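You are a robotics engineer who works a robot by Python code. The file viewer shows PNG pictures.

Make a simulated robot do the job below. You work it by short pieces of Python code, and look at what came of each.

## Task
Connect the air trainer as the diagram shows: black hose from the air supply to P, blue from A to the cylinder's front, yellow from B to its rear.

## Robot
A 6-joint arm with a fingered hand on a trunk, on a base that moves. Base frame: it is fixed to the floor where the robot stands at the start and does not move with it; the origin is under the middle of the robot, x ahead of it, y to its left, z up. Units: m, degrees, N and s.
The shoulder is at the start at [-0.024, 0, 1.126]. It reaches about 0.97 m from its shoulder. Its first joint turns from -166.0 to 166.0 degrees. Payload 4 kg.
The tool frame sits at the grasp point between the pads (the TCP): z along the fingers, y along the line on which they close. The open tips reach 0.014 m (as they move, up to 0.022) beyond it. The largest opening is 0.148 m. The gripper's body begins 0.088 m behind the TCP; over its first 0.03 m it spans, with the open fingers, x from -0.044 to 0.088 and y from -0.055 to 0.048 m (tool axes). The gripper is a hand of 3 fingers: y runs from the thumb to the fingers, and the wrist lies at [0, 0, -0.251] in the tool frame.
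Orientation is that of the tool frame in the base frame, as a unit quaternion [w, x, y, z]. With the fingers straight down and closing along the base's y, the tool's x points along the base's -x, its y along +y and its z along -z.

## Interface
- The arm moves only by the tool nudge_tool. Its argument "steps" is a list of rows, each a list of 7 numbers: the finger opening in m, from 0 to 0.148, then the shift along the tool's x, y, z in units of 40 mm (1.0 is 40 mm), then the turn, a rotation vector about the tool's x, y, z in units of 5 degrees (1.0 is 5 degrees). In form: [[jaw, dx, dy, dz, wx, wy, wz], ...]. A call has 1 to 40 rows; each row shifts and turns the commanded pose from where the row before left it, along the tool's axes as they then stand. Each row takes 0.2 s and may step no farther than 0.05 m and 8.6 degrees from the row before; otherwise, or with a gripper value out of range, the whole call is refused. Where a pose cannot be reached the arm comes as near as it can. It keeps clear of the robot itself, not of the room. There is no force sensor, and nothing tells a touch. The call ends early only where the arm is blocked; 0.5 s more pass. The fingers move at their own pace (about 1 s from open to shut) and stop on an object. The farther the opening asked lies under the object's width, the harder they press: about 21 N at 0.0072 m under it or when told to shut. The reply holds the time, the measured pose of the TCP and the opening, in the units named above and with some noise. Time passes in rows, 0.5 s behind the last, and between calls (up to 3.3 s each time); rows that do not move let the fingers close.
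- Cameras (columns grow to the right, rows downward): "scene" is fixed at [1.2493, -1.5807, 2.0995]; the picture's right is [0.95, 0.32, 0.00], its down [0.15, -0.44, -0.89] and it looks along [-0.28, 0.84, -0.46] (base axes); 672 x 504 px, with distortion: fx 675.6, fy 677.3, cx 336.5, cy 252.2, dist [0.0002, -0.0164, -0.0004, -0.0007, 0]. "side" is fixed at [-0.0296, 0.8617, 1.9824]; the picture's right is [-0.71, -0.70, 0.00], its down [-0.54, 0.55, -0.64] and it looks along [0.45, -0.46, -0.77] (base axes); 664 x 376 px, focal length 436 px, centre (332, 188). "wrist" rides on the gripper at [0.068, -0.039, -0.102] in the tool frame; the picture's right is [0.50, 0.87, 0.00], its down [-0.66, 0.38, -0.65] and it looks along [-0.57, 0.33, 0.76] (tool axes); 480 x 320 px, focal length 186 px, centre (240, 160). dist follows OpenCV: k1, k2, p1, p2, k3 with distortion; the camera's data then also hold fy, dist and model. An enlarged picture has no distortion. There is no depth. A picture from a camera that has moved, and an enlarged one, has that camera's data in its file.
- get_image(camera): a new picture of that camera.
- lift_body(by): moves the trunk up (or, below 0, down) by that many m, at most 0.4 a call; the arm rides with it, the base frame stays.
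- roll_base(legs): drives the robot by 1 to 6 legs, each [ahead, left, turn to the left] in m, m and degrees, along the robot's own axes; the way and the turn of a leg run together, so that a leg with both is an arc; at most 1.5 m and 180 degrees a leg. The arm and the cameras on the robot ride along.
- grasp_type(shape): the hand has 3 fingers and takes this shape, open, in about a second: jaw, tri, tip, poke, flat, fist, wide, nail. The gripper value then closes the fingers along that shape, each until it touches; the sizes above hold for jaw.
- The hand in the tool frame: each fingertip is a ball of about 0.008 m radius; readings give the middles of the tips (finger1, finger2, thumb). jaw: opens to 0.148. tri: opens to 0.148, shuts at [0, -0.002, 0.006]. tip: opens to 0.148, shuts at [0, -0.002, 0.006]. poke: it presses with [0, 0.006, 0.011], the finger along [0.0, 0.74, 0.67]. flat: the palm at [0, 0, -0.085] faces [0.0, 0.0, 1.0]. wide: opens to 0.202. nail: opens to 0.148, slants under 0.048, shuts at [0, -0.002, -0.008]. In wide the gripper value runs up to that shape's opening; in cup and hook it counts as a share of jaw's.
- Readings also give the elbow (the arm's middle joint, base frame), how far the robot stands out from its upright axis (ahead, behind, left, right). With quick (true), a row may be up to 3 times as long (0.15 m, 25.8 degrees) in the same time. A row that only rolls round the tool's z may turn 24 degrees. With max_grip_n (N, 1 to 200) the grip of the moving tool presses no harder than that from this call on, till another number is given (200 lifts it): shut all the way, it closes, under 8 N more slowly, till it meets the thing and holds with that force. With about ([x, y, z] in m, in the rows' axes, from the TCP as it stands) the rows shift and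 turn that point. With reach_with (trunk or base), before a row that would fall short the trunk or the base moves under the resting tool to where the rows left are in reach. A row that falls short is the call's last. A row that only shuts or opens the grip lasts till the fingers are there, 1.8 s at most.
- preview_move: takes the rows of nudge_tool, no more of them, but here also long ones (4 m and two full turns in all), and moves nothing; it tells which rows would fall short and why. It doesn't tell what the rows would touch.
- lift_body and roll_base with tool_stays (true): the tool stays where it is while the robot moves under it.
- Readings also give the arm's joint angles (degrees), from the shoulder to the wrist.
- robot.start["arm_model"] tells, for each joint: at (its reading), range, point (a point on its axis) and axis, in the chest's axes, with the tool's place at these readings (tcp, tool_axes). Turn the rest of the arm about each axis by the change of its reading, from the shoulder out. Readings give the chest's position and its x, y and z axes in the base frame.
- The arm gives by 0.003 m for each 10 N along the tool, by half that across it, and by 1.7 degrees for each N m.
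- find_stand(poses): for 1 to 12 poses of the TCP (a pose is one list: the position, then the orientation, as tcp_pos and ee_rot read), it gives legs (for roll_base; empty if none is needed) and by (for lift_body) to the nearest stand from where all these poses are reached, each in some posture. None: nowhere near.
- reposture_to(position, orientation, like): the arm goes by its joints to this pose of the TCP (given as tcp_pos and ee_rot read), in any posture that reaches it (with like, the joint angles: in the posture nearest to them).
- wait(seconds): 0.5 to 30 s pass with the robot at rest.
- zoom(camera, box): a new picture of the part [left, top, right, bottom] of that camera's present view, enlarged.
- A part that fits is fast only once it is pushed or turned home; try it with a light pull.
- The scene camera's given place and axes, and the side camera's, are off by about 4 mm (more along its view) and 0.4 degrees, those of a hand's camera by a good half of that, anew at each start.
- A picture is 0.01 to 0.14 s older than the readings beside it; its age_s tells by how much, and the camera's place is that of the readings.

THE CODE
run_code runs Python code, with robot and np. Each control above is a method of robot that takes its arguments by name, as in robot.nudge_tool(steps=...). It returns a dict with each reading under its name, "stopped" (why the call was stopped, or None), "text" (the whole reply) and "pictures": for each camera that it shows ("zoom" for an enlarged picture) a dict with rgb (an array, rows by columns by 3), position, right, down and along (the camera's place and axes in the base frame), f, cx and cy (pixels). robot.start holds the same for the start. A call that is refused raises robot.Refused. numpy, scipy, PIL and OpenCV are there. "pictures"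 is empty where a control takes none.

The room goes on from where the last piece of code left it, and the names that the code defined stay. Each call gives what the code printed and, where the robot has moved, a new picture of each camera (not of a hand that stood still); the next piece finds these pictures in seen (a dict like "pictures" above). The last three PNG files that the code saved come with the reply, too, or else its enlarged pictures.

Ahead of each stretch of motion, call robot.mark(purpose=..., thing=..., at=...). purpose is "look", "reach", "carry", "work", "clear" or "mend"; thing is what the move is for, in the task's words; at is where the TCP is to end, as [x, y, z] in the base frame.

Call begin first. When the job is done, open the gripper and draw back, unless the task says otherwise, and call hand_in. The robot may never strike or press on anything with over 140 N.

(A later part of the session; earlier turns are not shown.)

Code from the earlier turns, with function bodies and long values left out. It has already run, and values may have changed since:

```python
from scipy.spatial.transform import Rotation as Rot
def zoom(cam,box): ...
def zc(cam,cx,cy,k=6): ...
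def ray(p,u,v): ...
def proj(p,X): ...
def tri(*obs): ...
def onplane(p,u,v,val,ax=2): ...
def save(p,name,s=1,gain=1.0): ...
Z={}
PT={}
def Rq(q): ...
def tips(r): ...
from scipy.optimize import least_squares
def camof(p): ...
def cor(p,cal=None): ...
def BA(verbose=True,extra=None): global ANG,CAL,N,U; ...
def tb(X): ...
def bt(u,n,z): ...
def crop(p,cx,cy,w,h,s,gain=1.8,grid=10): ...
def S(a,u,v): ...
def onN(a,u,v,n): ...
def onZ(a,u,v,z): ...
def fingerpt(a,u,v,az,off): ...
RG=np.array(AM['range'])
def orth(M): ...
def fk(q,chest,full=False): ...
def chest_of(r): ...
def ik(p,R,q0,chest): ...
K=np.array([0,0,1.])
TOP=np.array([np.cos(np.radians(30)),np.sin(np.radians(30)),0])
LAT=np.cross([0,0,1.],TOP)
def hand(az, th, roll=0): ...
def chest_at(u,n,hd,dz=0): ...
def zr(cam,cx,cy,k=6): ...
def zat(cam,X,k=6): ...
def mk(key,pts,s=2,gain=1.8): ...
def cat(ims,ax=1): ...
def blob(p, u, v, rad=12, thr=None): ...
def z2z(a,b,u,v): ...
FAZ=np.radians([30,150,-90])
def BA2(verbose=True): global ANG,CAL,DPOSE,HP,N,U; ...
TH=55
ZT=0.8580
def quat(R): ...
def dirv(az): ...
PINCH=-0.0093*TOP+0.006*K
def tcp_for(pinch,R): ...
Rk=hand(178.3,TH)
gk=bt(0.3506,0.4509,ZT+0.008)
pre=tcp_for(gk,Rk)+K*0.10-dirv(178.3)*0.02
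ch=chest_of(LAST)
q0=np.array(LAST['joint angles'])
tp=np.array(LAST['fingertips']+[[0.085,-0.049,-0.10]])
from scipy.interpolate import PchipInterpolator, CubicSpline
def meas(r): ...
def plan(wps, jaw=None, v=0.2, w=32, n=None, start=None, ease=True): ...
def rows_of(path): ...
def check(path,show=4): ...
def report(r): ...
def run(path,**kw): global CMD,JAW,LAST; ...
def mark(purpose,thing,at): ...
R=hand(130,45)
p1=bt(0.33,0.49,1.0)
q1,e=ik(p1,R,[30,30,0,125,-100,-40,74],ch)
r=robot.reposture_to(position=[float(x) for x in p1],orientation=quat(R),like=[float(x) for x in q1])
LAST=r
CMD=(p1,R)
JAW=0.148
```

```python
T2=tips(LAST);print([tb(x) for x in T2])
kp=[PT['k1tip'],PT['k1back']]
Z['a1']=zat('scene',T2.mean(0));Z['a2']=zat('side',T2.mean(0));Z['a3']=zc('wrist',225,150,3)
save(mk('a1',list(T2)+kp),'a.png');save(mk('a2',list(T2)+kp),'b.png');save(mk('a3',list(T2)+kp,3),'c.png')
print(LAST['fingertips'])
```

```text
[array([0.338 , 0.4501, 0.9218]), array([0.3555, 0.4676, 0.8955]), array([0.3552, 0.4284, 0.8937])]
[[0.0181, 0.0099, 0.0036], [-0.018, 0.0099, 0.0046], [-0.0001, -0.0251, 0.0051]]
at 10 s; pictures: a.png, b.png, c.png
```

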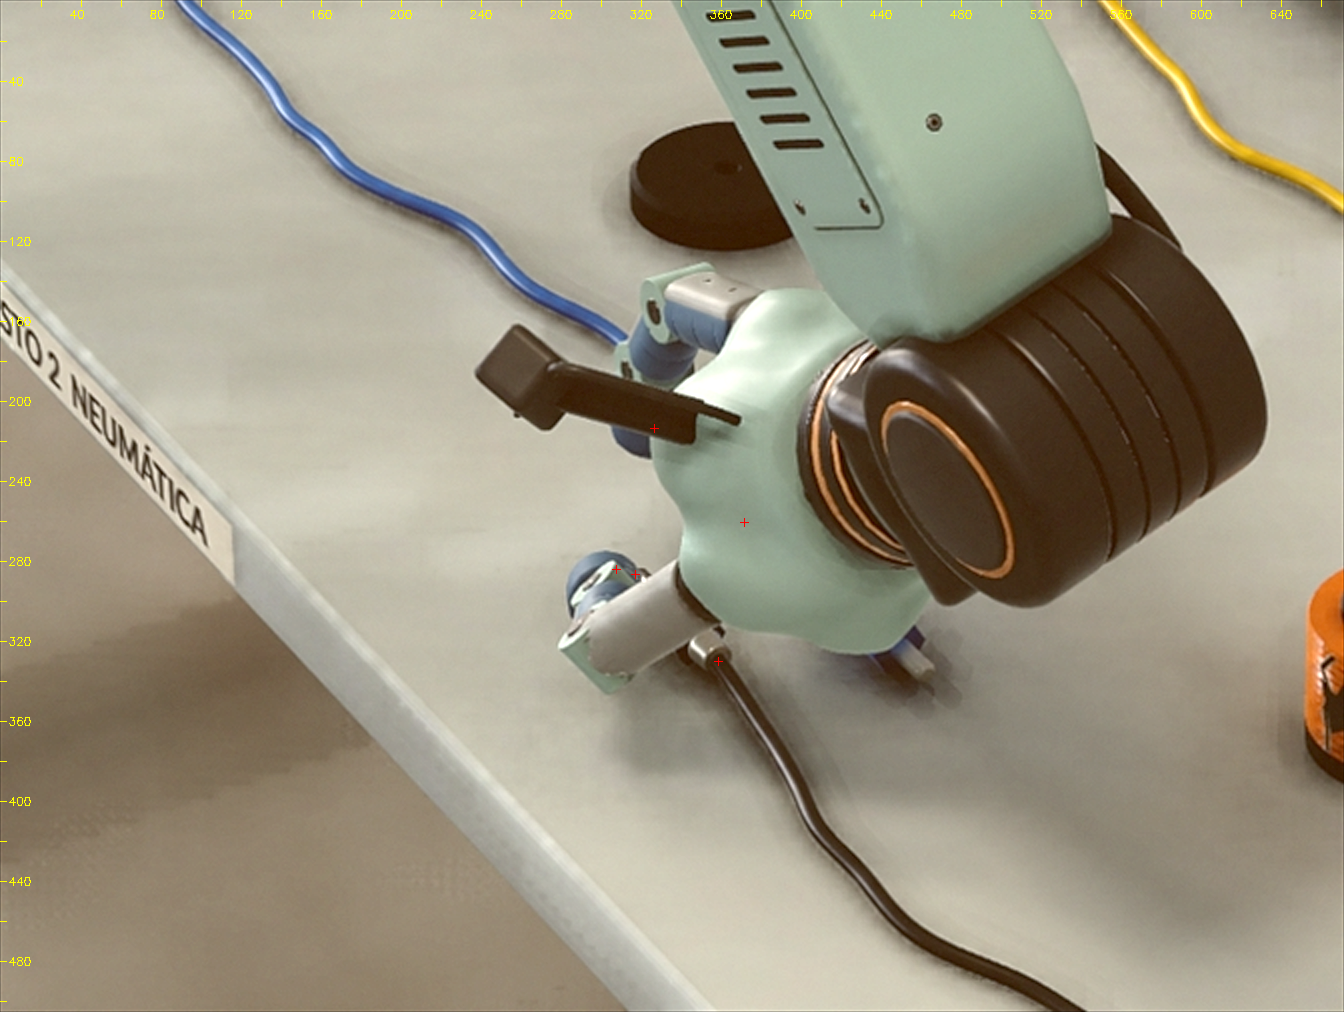

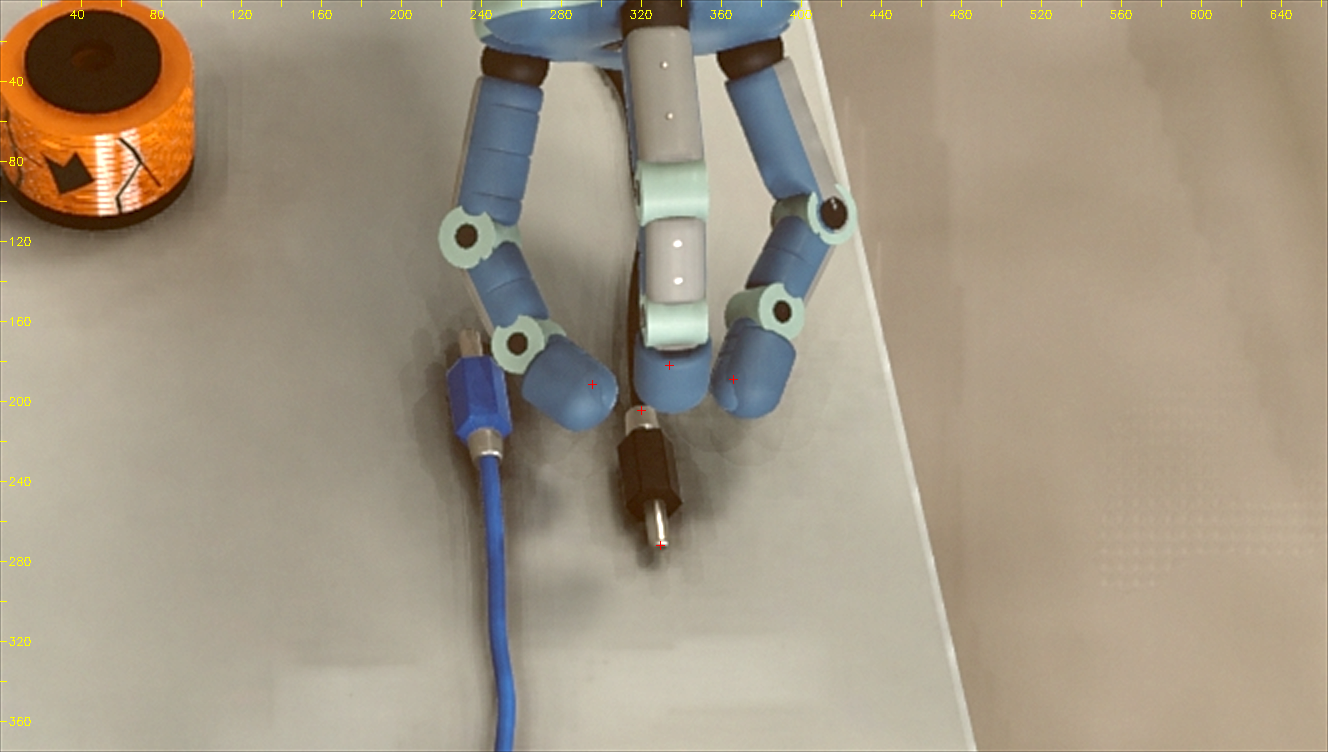

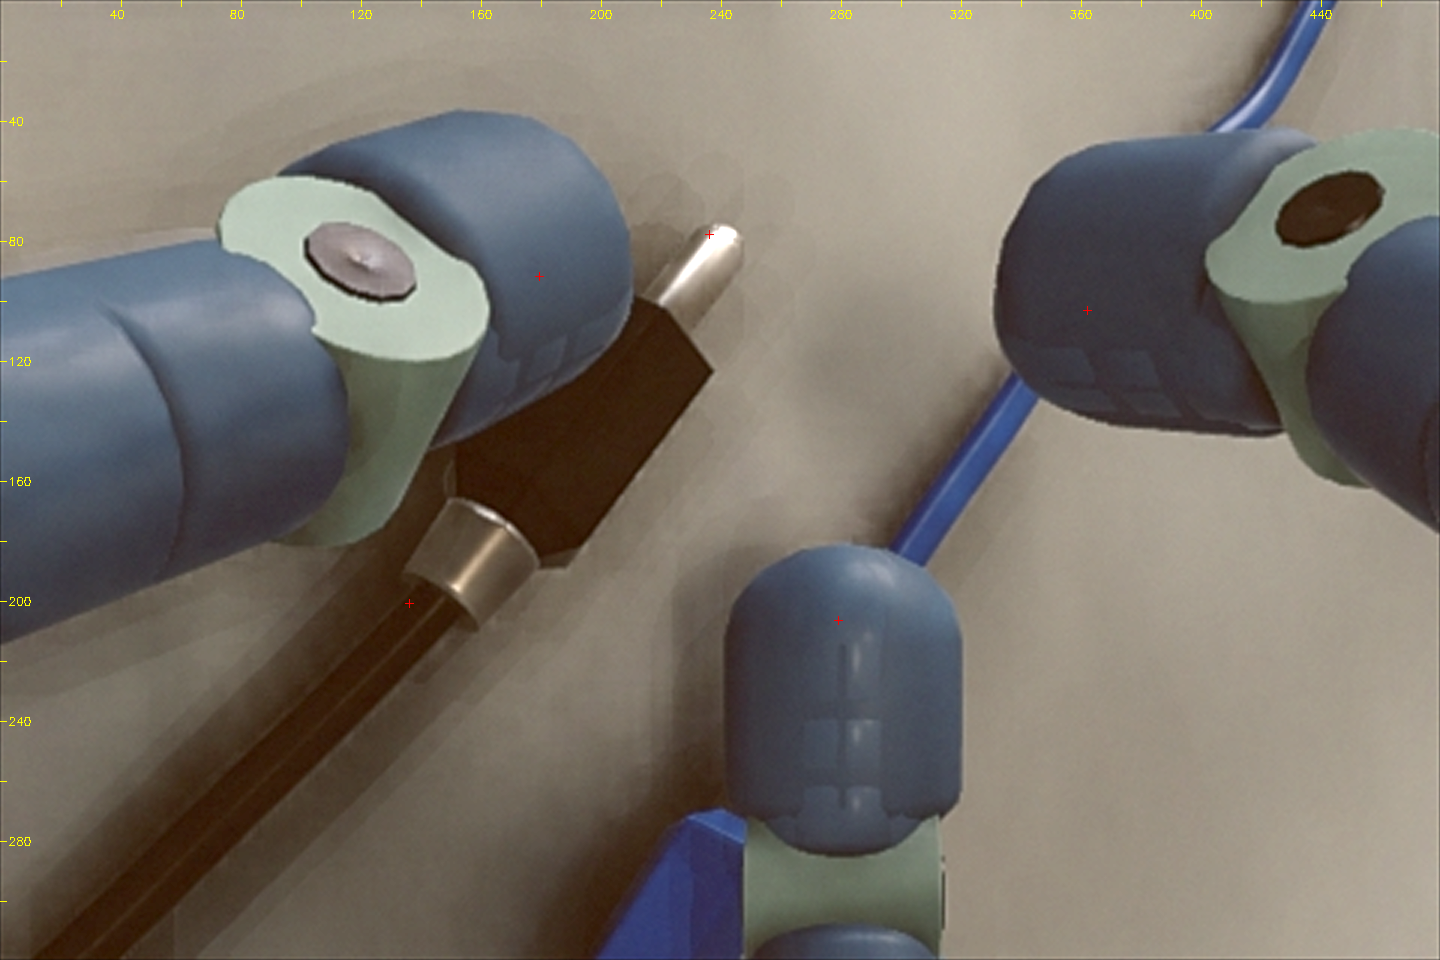

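```python
P0,R0m=meas(LAST);R0=Rot.from_matrix(R0m)
for a,f,nm,u,v,off in [('a2',1,'pip',233,118,.009),('a2',1,'dip',258.5,171.5,.0084),('a2',2,'pip',417,106.5,.0095),('a2',2,'dip',391,155.5,.008),('a3',2,'dip',120.3,87,.008),('a3',0,'dip',443.5,69.5,.0084),('a1',0,'pip',327,156,.009),('a1',2,'pip',287.5,316,.0095)]:
    print(a,f,nm,fingerpt(a,u,v,FAZ[f],off))
print(tb(onplane(*S('a3',241,78),0.8652)),tb(onplane(*S('a3',147,200),0.8652)))
for nm,(u,v) in dict(RF=(237.3,124),RB=(189,189.5)).items(): print(nm,onZ('a3',u,v,0.8652))
```

```text
a2 1 pip [ 51.4651 -39.1973]
a2 1 dip [38.2215 -7.9502]
a2 2 pip [ 57.0787 -40.5303]
a2 2 dip [ 37.675  -12.9067]
a3 2 dip [ 36.4954 -14.6023]
a3 0 dip [ 38.6314 -10.5618]
a1 0 pip [ 49.9616 -40.0944]
a1 2 pip [ 64.4315 -52.6229]
[0.3204 0.453  0.8652] [0.3684 0.4527 0.8652]
RF [0.3316 0.4614 0.8652]
RB [0.3577 0.4612 0.8652]
at 10 s; pictures: none, as the robot has not moved
```

```python
def fchain(fi,r,tipz=0.0048):
    e=np.array([np.cos(FAZ[fi]),np.sin(FAZ[fi]),0])
    return [e*0.0385-K*0.085,e*(0.051+(r-0.0205)*0.4)-K*0.0395,e*(0.038+(r-0.0205)*0.85)-K*0.010,e*r+K*tipz]
def fpts(p,R,rs):
    out=[]
    for fi in range(3):
        c=fchain(fi,rs[fi])
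        for a,b in zip(c,c[1:]): out+=[p+R@(a+(b-a)*s) for s in np.linspace(0,1,9)]
    return np.array(out)
def dseg(X,a,b):
    t=np.clip((X-a)@(b-a)/((b-a)@(b-a)),0,1);return np.linalg.norm(X-a-t[:,None]*(b-a),axis=1)
for az in [178,172,168,164]:
  for th in [55,50]:
    R=hand(az,th);mid=(fchain(1,.0205)[3]+fchain(2,.025)[3])/2
    p=bt(0.350,0.4515,ZT+0.0095)-R@mid
    X=fpts(p,R,[.0205,.0205,.025])
    print(az,th,'blue',round(dseg(X,bt(0.371,0.4953,0.865),bt(0.387,0.4953,0.865)).min()*1000-16,1),'own',round(dseg(X,bt(0.337,0.452,0.865),bt(0.358,0.4515,0.865)).min()*1000-16,1),'table',round((X[:,2].min()-ZT)*1000-8,1))
```

```text
178 55 blue -5.7 own 3.8 table 0.6
178 50 blue -4.6 own 3.8 table 0.6
172 55 blue -3.7 own 3.8 table 0.6
172 50 blue -2.9 own 3.8 table 0.6
168 55 blue -2.1 own 3.6 table 0.6
168 50 blue -1.5 own 3.6 table 0.6
164 55 blue -0.4 own 3.3 table 0.6
164 50 blue 0.0 own 3.3 table 0.6
at 10 s; pictures: none, as the robot has not moved
```

```python
R=hand(166,55);mid=(fchain(1,.0205)[3]+fchain(2,.025)[3])/2
p=bt(0.3495,0.4515,ZT+0.0098)-R@mid
mark('reach','black hose',p)
path=plan([(p+K*0.012,R),(p,R)],v=0.04,w=25);check(path);r=run(path)
def look(X=None,k=(6,6,3),pts=(),names='abc',cams=('scene','side','wrist')):
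    T_=tips(LAST);X=T_.mean(0) if X is None else X
    out={}
    for c,kk,nm in zip(cams,k,names):
        p=zat(c,X,kk);Z[c[:2]]=p;out[c]=p
        save(mk(p,list(pts),3 if c=='wrist' else 2),nm+'.png')
    return out
print([tb(x) for x in tips(r)])
o=look(pts=list(tips(r))+kp)
```

```text
6 rows; max joint step [1. 1. 0. 3. 3. 2. 0.] min|j6| 75.0 end [  52.   47.    0.  105. -134.  -75.   75.]
t 11.3 stopped None tcp [346.0063 453.6823 882.3   ] err mm [-1.4497 -0.3356  2.429 ] err deg [-0.15  0.24  0.1 ]
 grip 0.0308 tips(top,lat,z) [[23.7, -0.0, 6.1], [-11.8, 19.8, 5.8], [-11.0, -20.2, 6.3]] q [52.0, 47.3, 0.0, 104.7, -133.8, -75.0, 75.3]
[array([0.328 , 0.4582, 0.8982]), array([0.3527, 0.4724, 0.8693]), array([0.3422, 0.4338, 0.8698])]
at 11 s; pictures: scene, wrist, side, a.png, b.png, c.png
```

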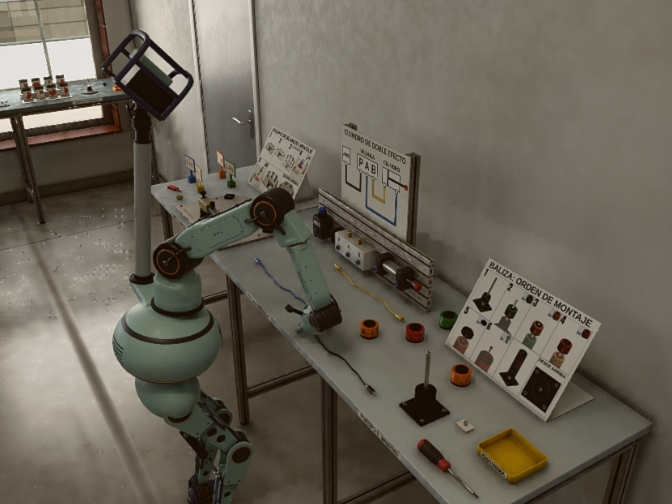

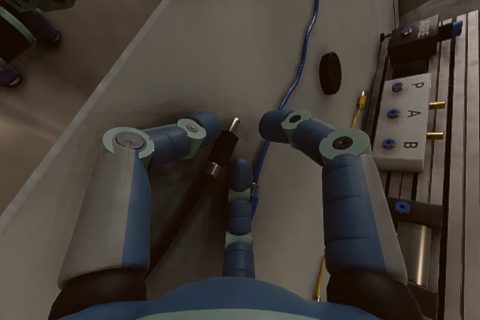

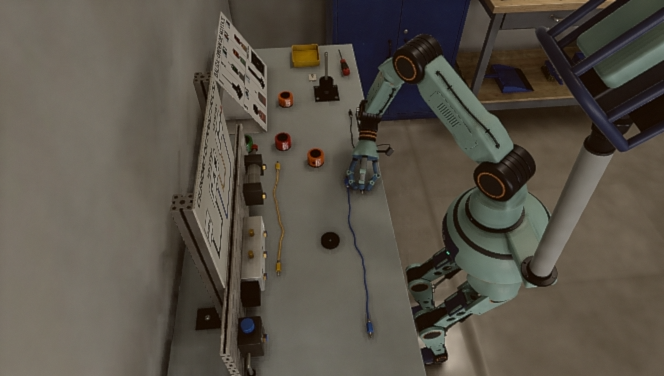

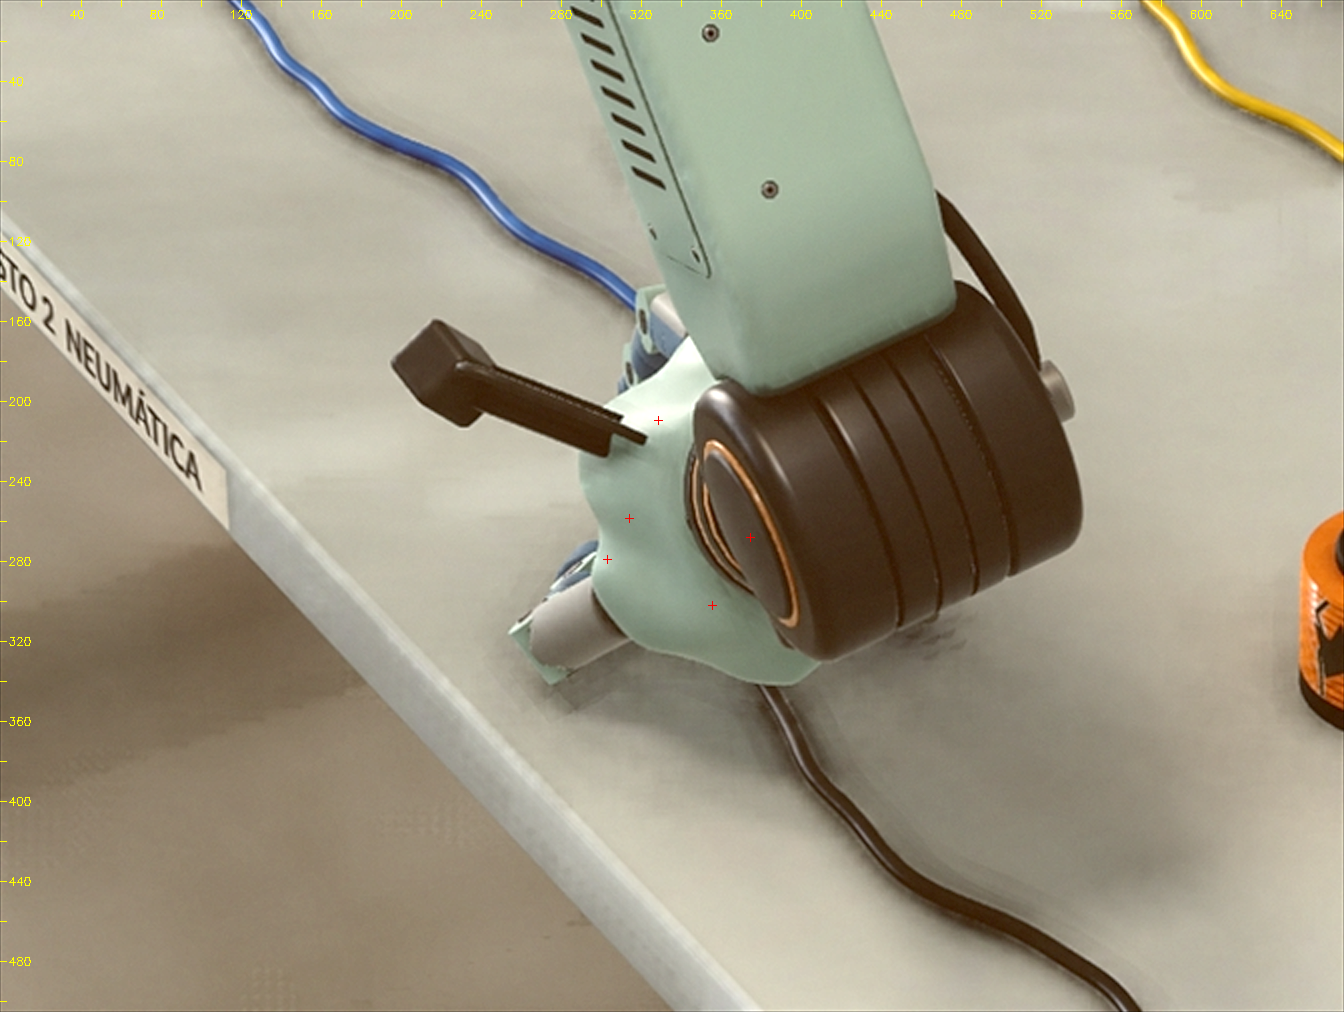

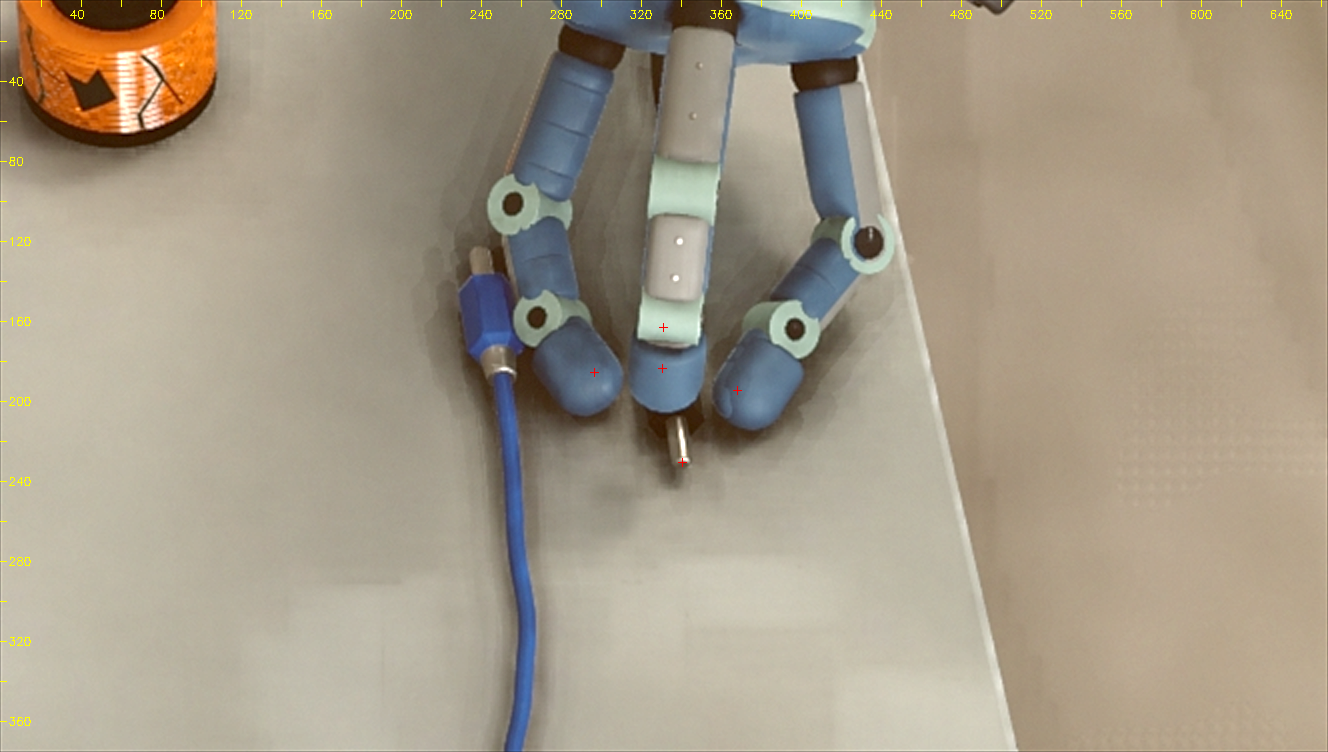

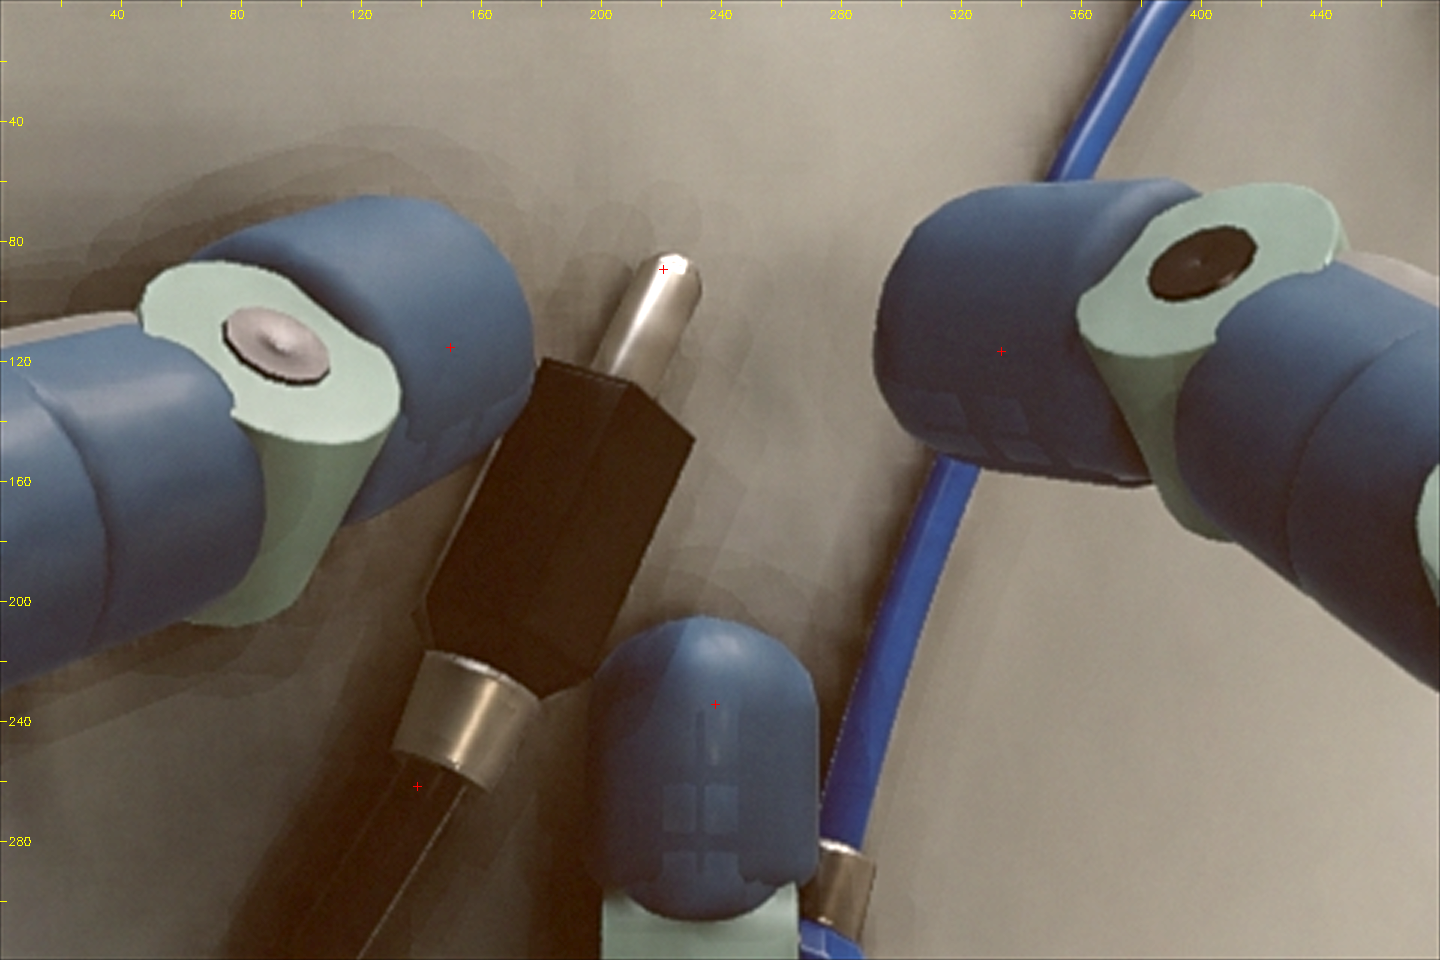

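```python
mark('reach','black hose',CMD[0])
r=run([(CMD[0],CMD[1],0.0)])
print([tb(x) for x in tips(r)])
o=look(pts=list(tips(r))+kp,cams=('side','wrist'),k=(6,3))
```

```text
t 12.0 stopped None tcp [346.3131 454.7195 881.6   ] err mm [-1.1428  0.7016  1.729 ] err deg [-0.05  0.1   0.18]
 grip 0.0169 tips(top,lat,z) [[15.7, 0.0, 6.5], [-8.3, 15.9, 6.4], [-8.7, -14.3, 6.6]] q [51.9, 47.4, 0.0, 104.7, -133.7, -74.9, 75.1]
[array([0.3324, 0.4582, 0.8908]), array([0.3496, 0.4702, 0.8711]), array([0.3425, 0.4409, 0.8707])]
at 12 s; pictures: scene, wrist, side, a.png, b.png
```

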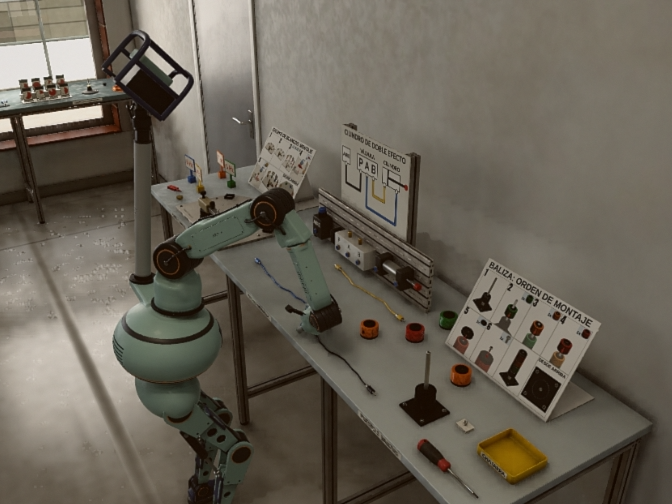

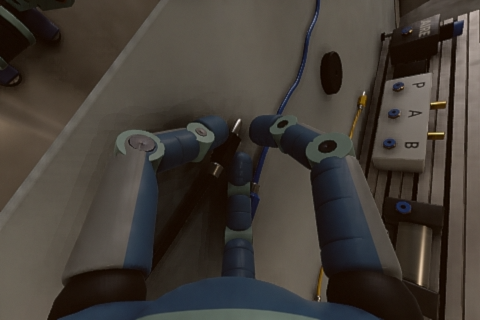

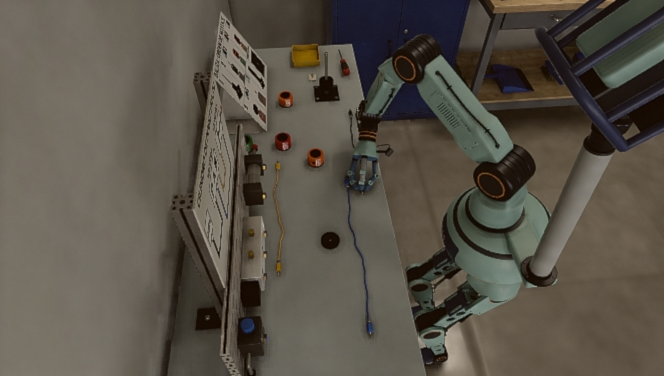

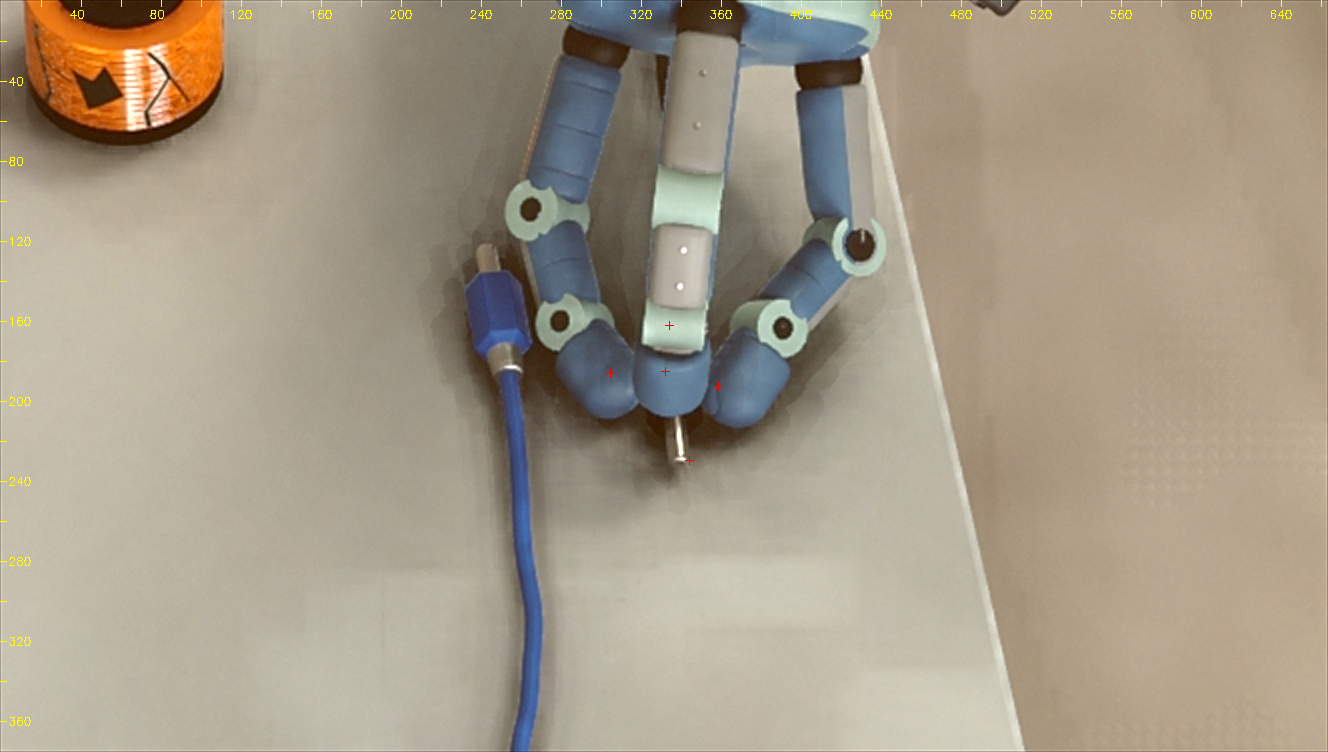

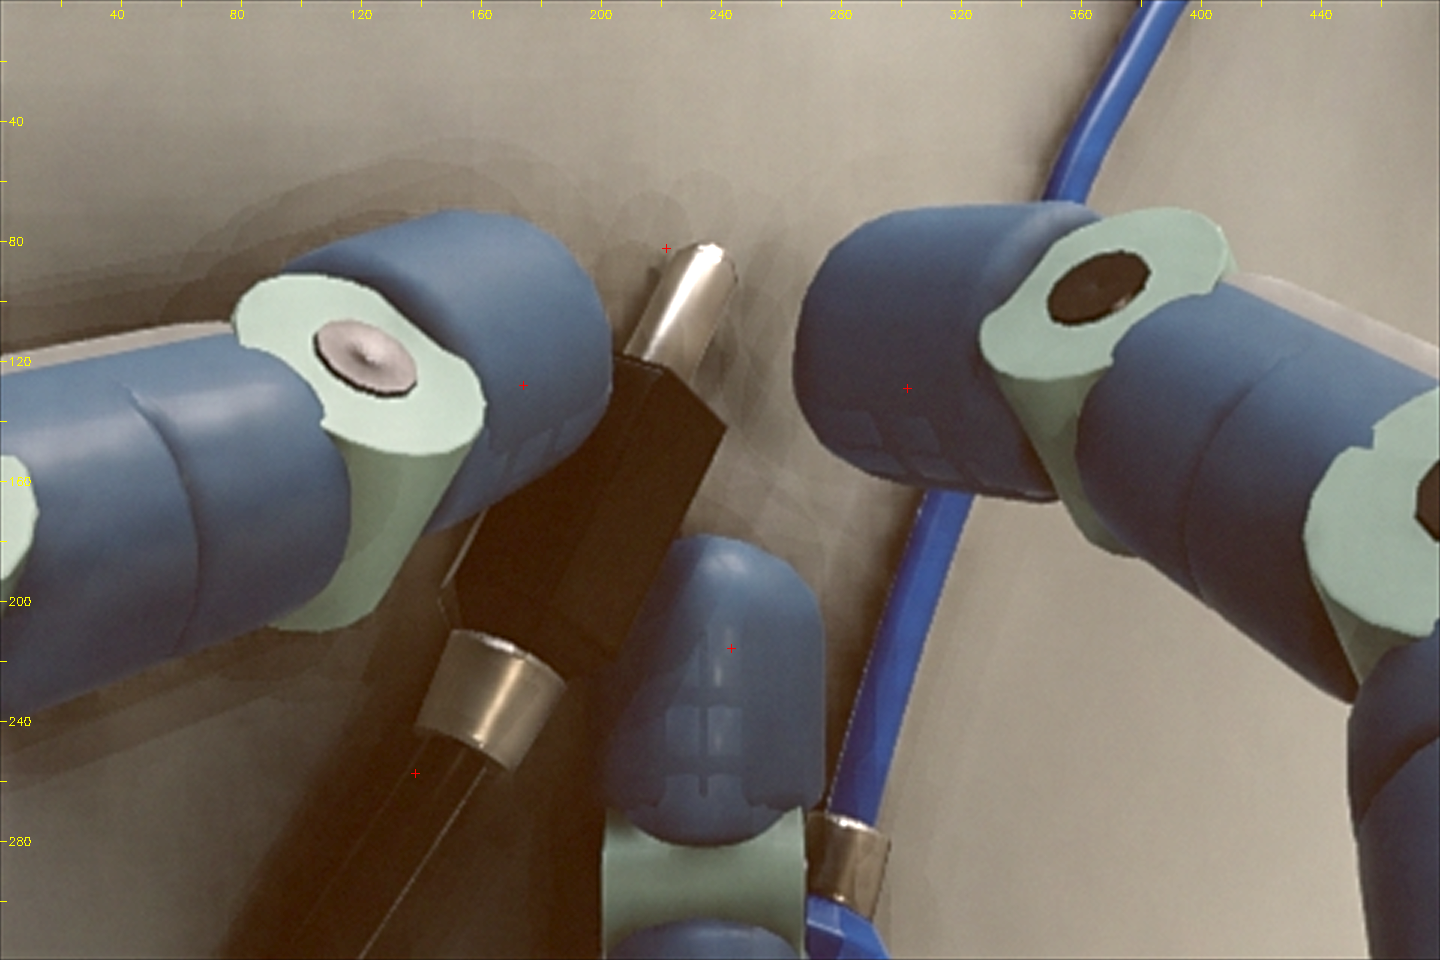

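```python
p,R=CMD
mark('carry','black hose',p+K*0.08)
path=plan([(p+K*0.015,R),(p+K*0.08+U*0.0,R)],v=0.06);check(path);r=run(path)
print([tb(x) for x in tips(r)])
o=look(pts=list(tips(r)),cams=('scene','side','wrist'),k=(3,6,3))
```

```text
9 rows; max joint step [0. 1. 0. 0. 0. 1. 1.] min|j6| 75.0 end [  53.   37.    0.  107. -136.  -81.   80.]
t 14.2 stopped None tcp [347.9134 455.1426 959.7   ] err mm [ 0.4575  1.1248 -0.171 ] err deg [-0.1   0.1   0.08]
 grip 0.0 tips(top,lat,z) [[4.0, -0.1, 5.4], [-5.2, 6.7, 5.4], [-2.8, -5.9, 5.2]] q [52.8, 37.3, 0.0, 106.8, -135.6, -80.8, 80.6]
[array([0.3414, 0.4567, 0.9599]), array([0.3481, 0.462 , 0.9524]), array([0.3439, 0.4501, 0.9544])]
at 14 s; pictures: scene, wrist, side, a.png, b.png, c.png
```

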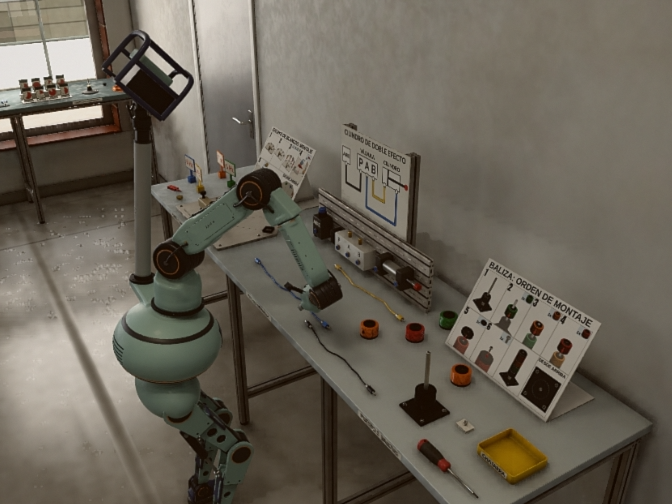

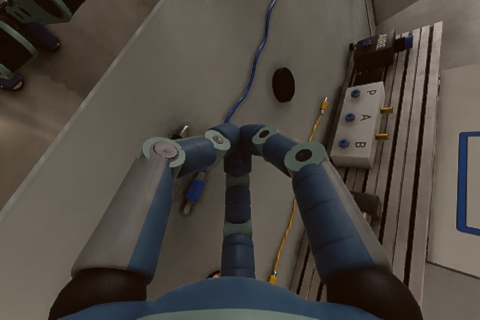

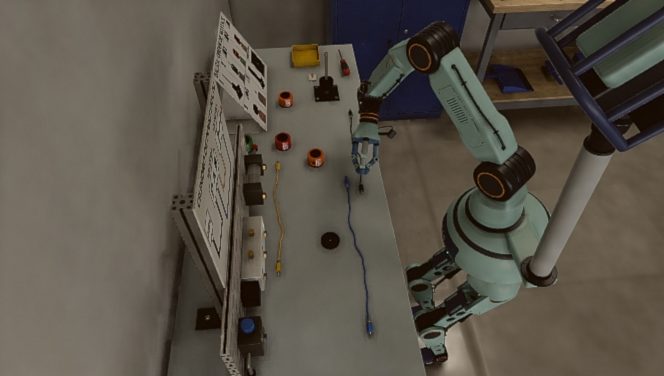

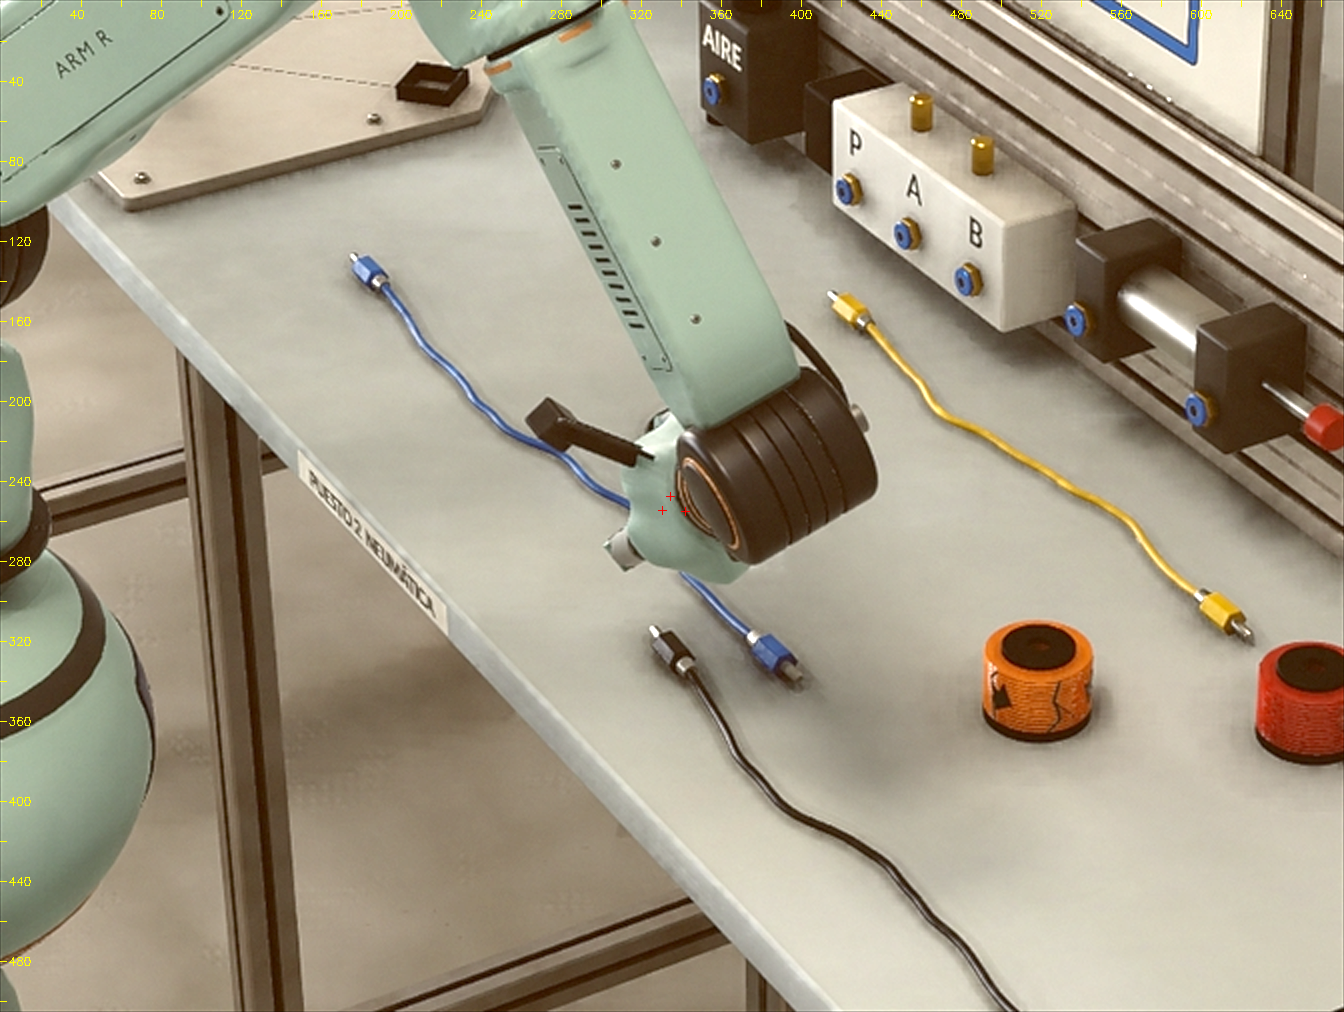

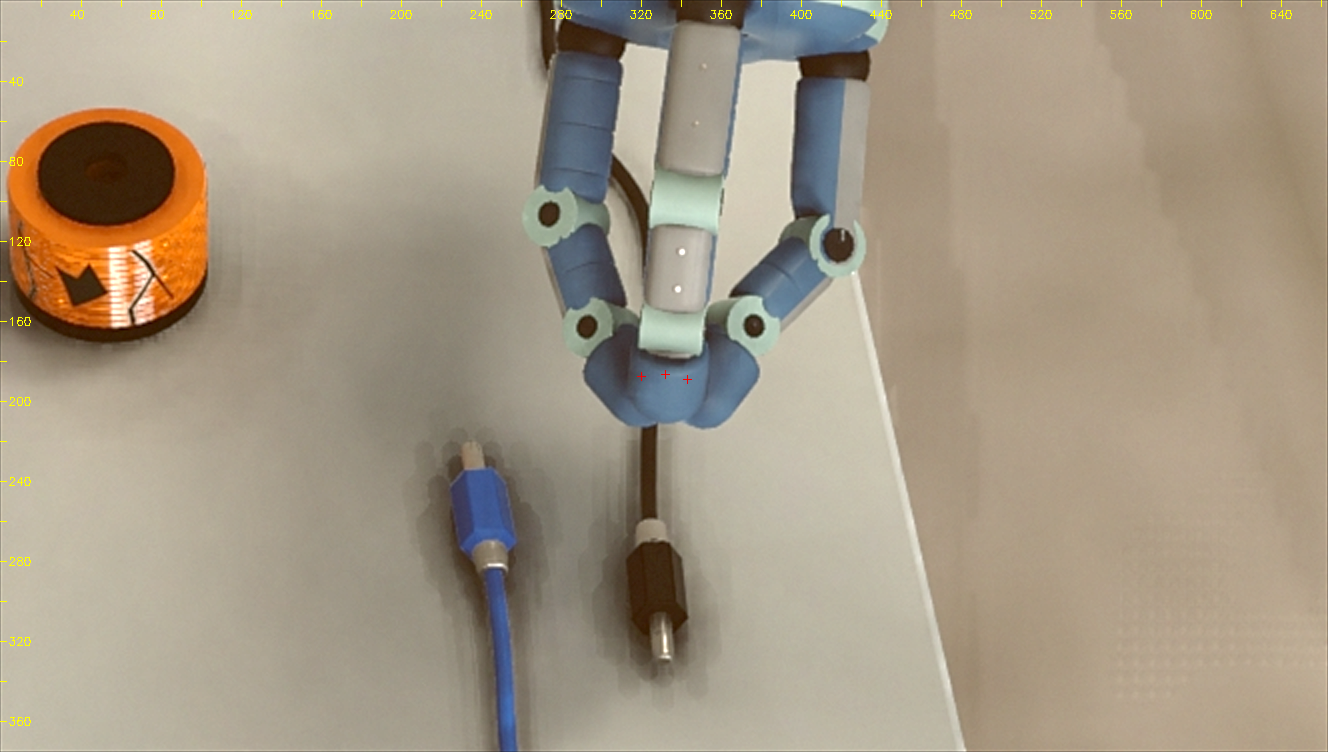

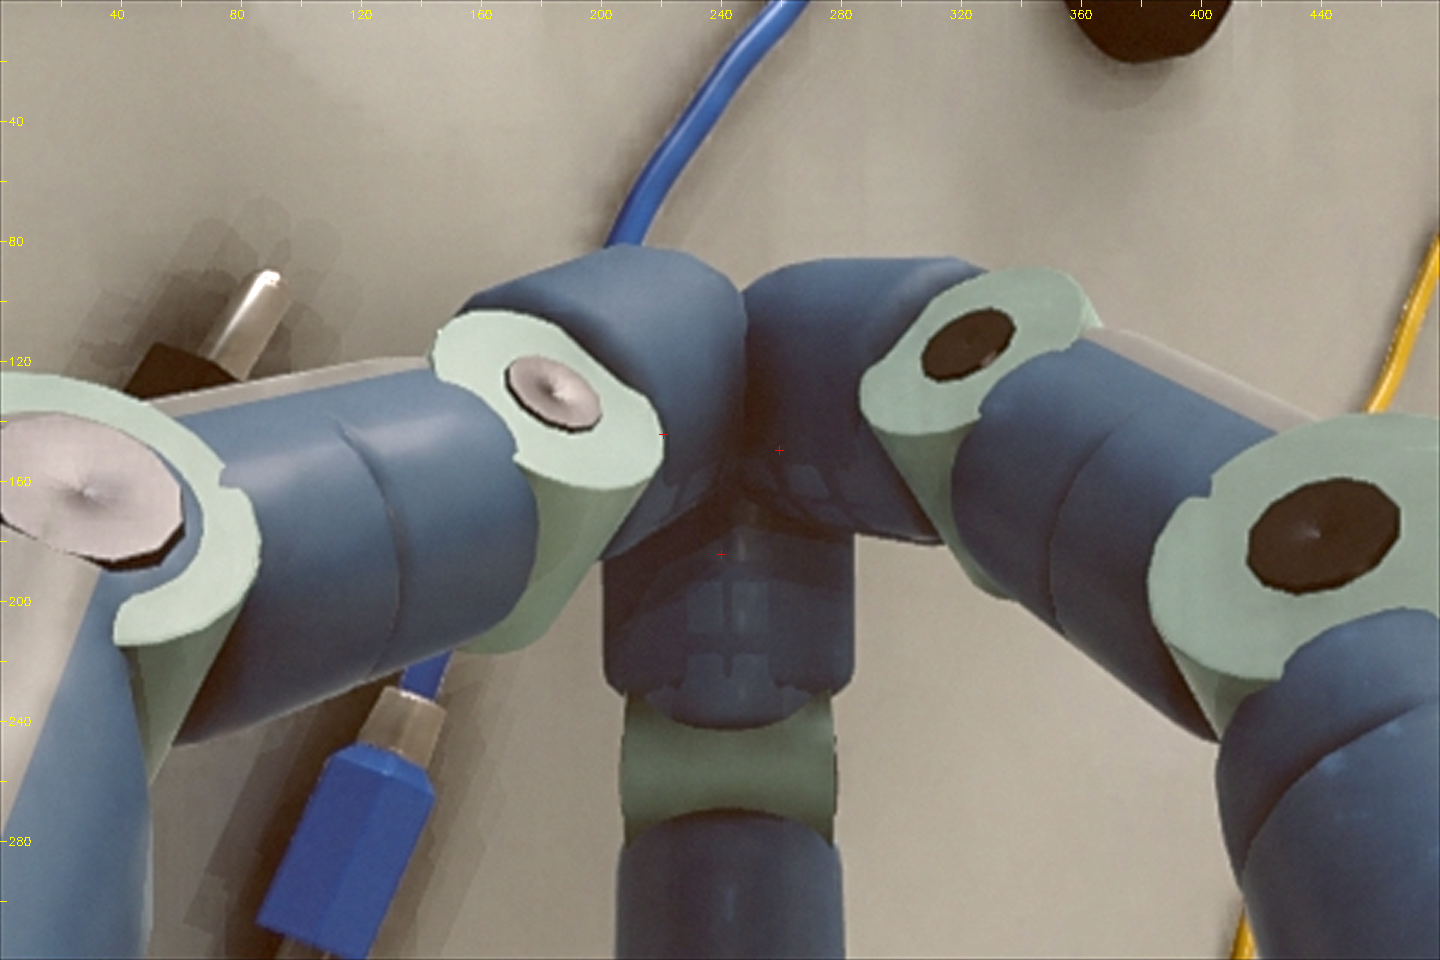

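```python
Z['k_s']=zat('side',PT['k1tip']+U*0.025);Z['k_c']=zat('scene',PT['k1tip']+U*0.025)
save(cat([crop(Z['k_s'],328,188,90,120,7),crop(Z['k_c'],336,253,90,120,7)]),'a.png')
Z['k_w']=zc('wrist',186,140,6)
Z['t_s']=zat('side',tips(LAST).mean(0));
save(crop(Z['k_w'],240,160,480,320,2,grid=20),'b.png')
print(PT['k1tip'])
```

```text
[0.5364 0.141  0.8649]
at 14 s; pictures: a.png, b.png
```

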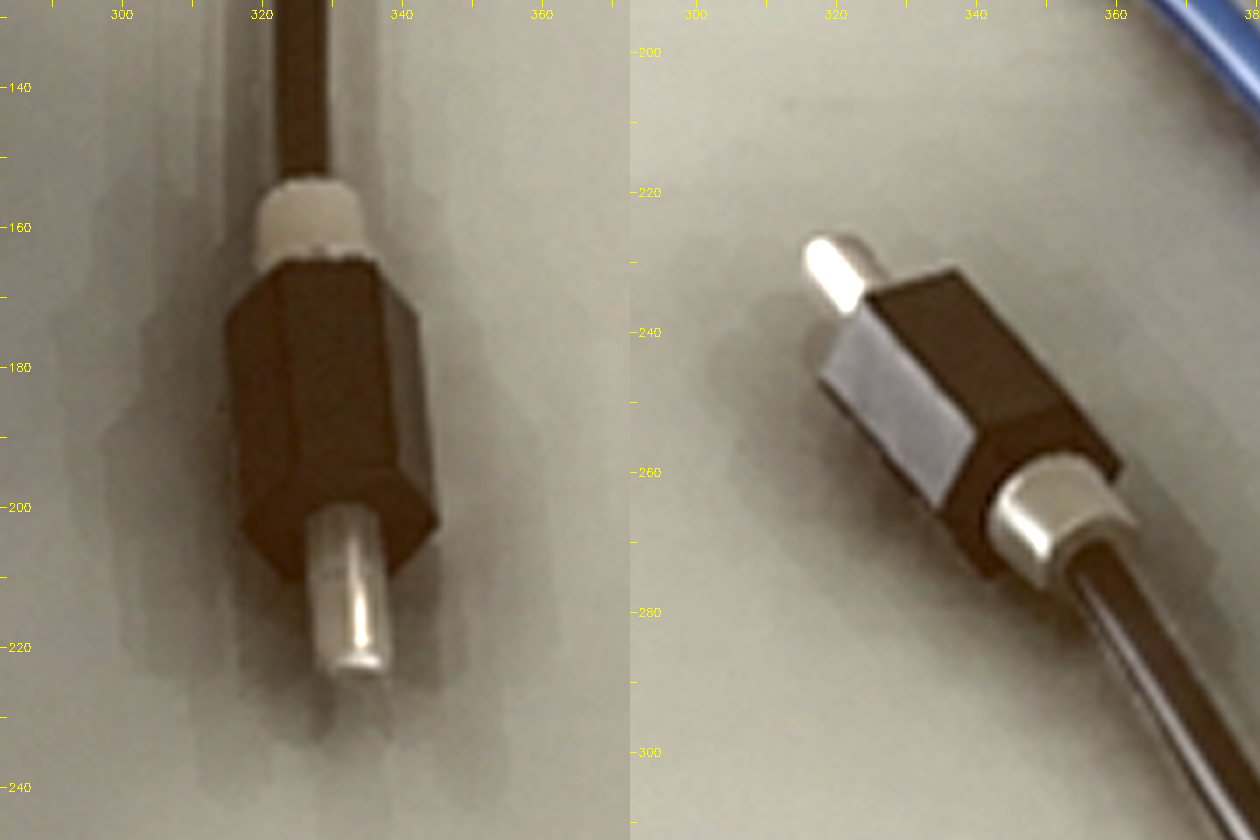

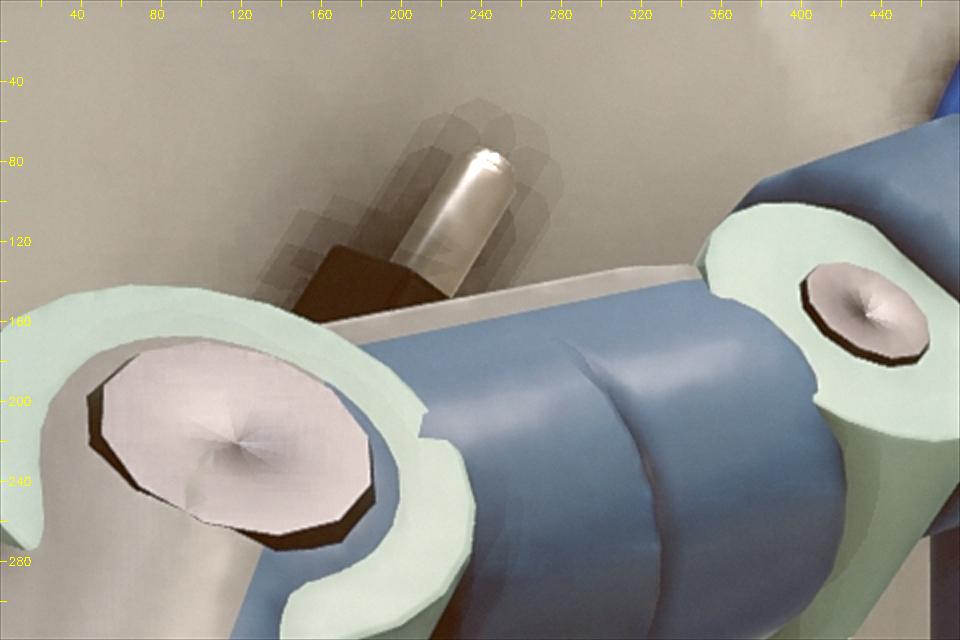

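```python
def plugR(az,el=0,roll=0):
    f=dirv(az)*np.cos(np.radians(el))+K*np.sin(np.radians(el));l=np.cross(K,dirv(az));up=np.cross(f,l)
    return np.array([f,l,up]).T@Rot.from_euler('x',roll,degrees=True).as_matrix()
def vtx(k,x): return np.array([x,0.0081*np.cos(np.radians(60*k)),0.0081*np.sin(np.radians(60*k))])  # k=0 left,1 top-left,2 top-right,3 right
def fitplug(ob,x0,fixz=None):
    def f(x):
        o=bt(*x[:3]);R=plugR(*x[3:6]);r=[]
        for a,m,u,v in ob: r+=list(proj(cor(Z[a]),o+R@m)-[u,v])
        if fixz is not None: r+=[(x[2]-fixz)*3000,x[4]*2]
        r.append((x[5]-x0[5])*0.02)
        return np.array(r)
    s=least_squares(f,np.array(x0,float),x_scale=[.001,.001,.001,1,1,1]);print('fit',s.x,'rms',np.sqrt((s.fun**2).mean()).round(2));return s.x
ob=[('k_s',vtx(3,0),316.8,202.5),('k_s',vtx(0,0),345.3,202.3),('k_s',vtx(3,-.022),314.7,173),('k_s',vtx(0,-.022),342.3,172.5),
('k_c',vtx(1,0),324,234.5),('k_c',vtx(2,0),337,231),('k_c',vtx(0,0),317.7,246.3),('k_c',vtx(0,-.022),335,265),('k_c',vtx(1,-.022),340,254.5),('k_c',vtx(3,-.022),360.7,259.5)]
x=fitplug(ob,[0.336,0.455,0.865,178,0,0])
print(onZ('k_w',245,79,0.8652),tb(tri(S('k_w',244,80),S('k_s',333,221),S('k_c',319.5,229.5))[0]))
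```

```text
fit [  0.3365   0.454    0.8645 175.6169  -0.5104   1.3529] rms 0.63
[0.3191 0.4555 0.8652] [0.3212 0.4549 0.8659]
at 14 s; pictures: none, as the robot has not moved
```

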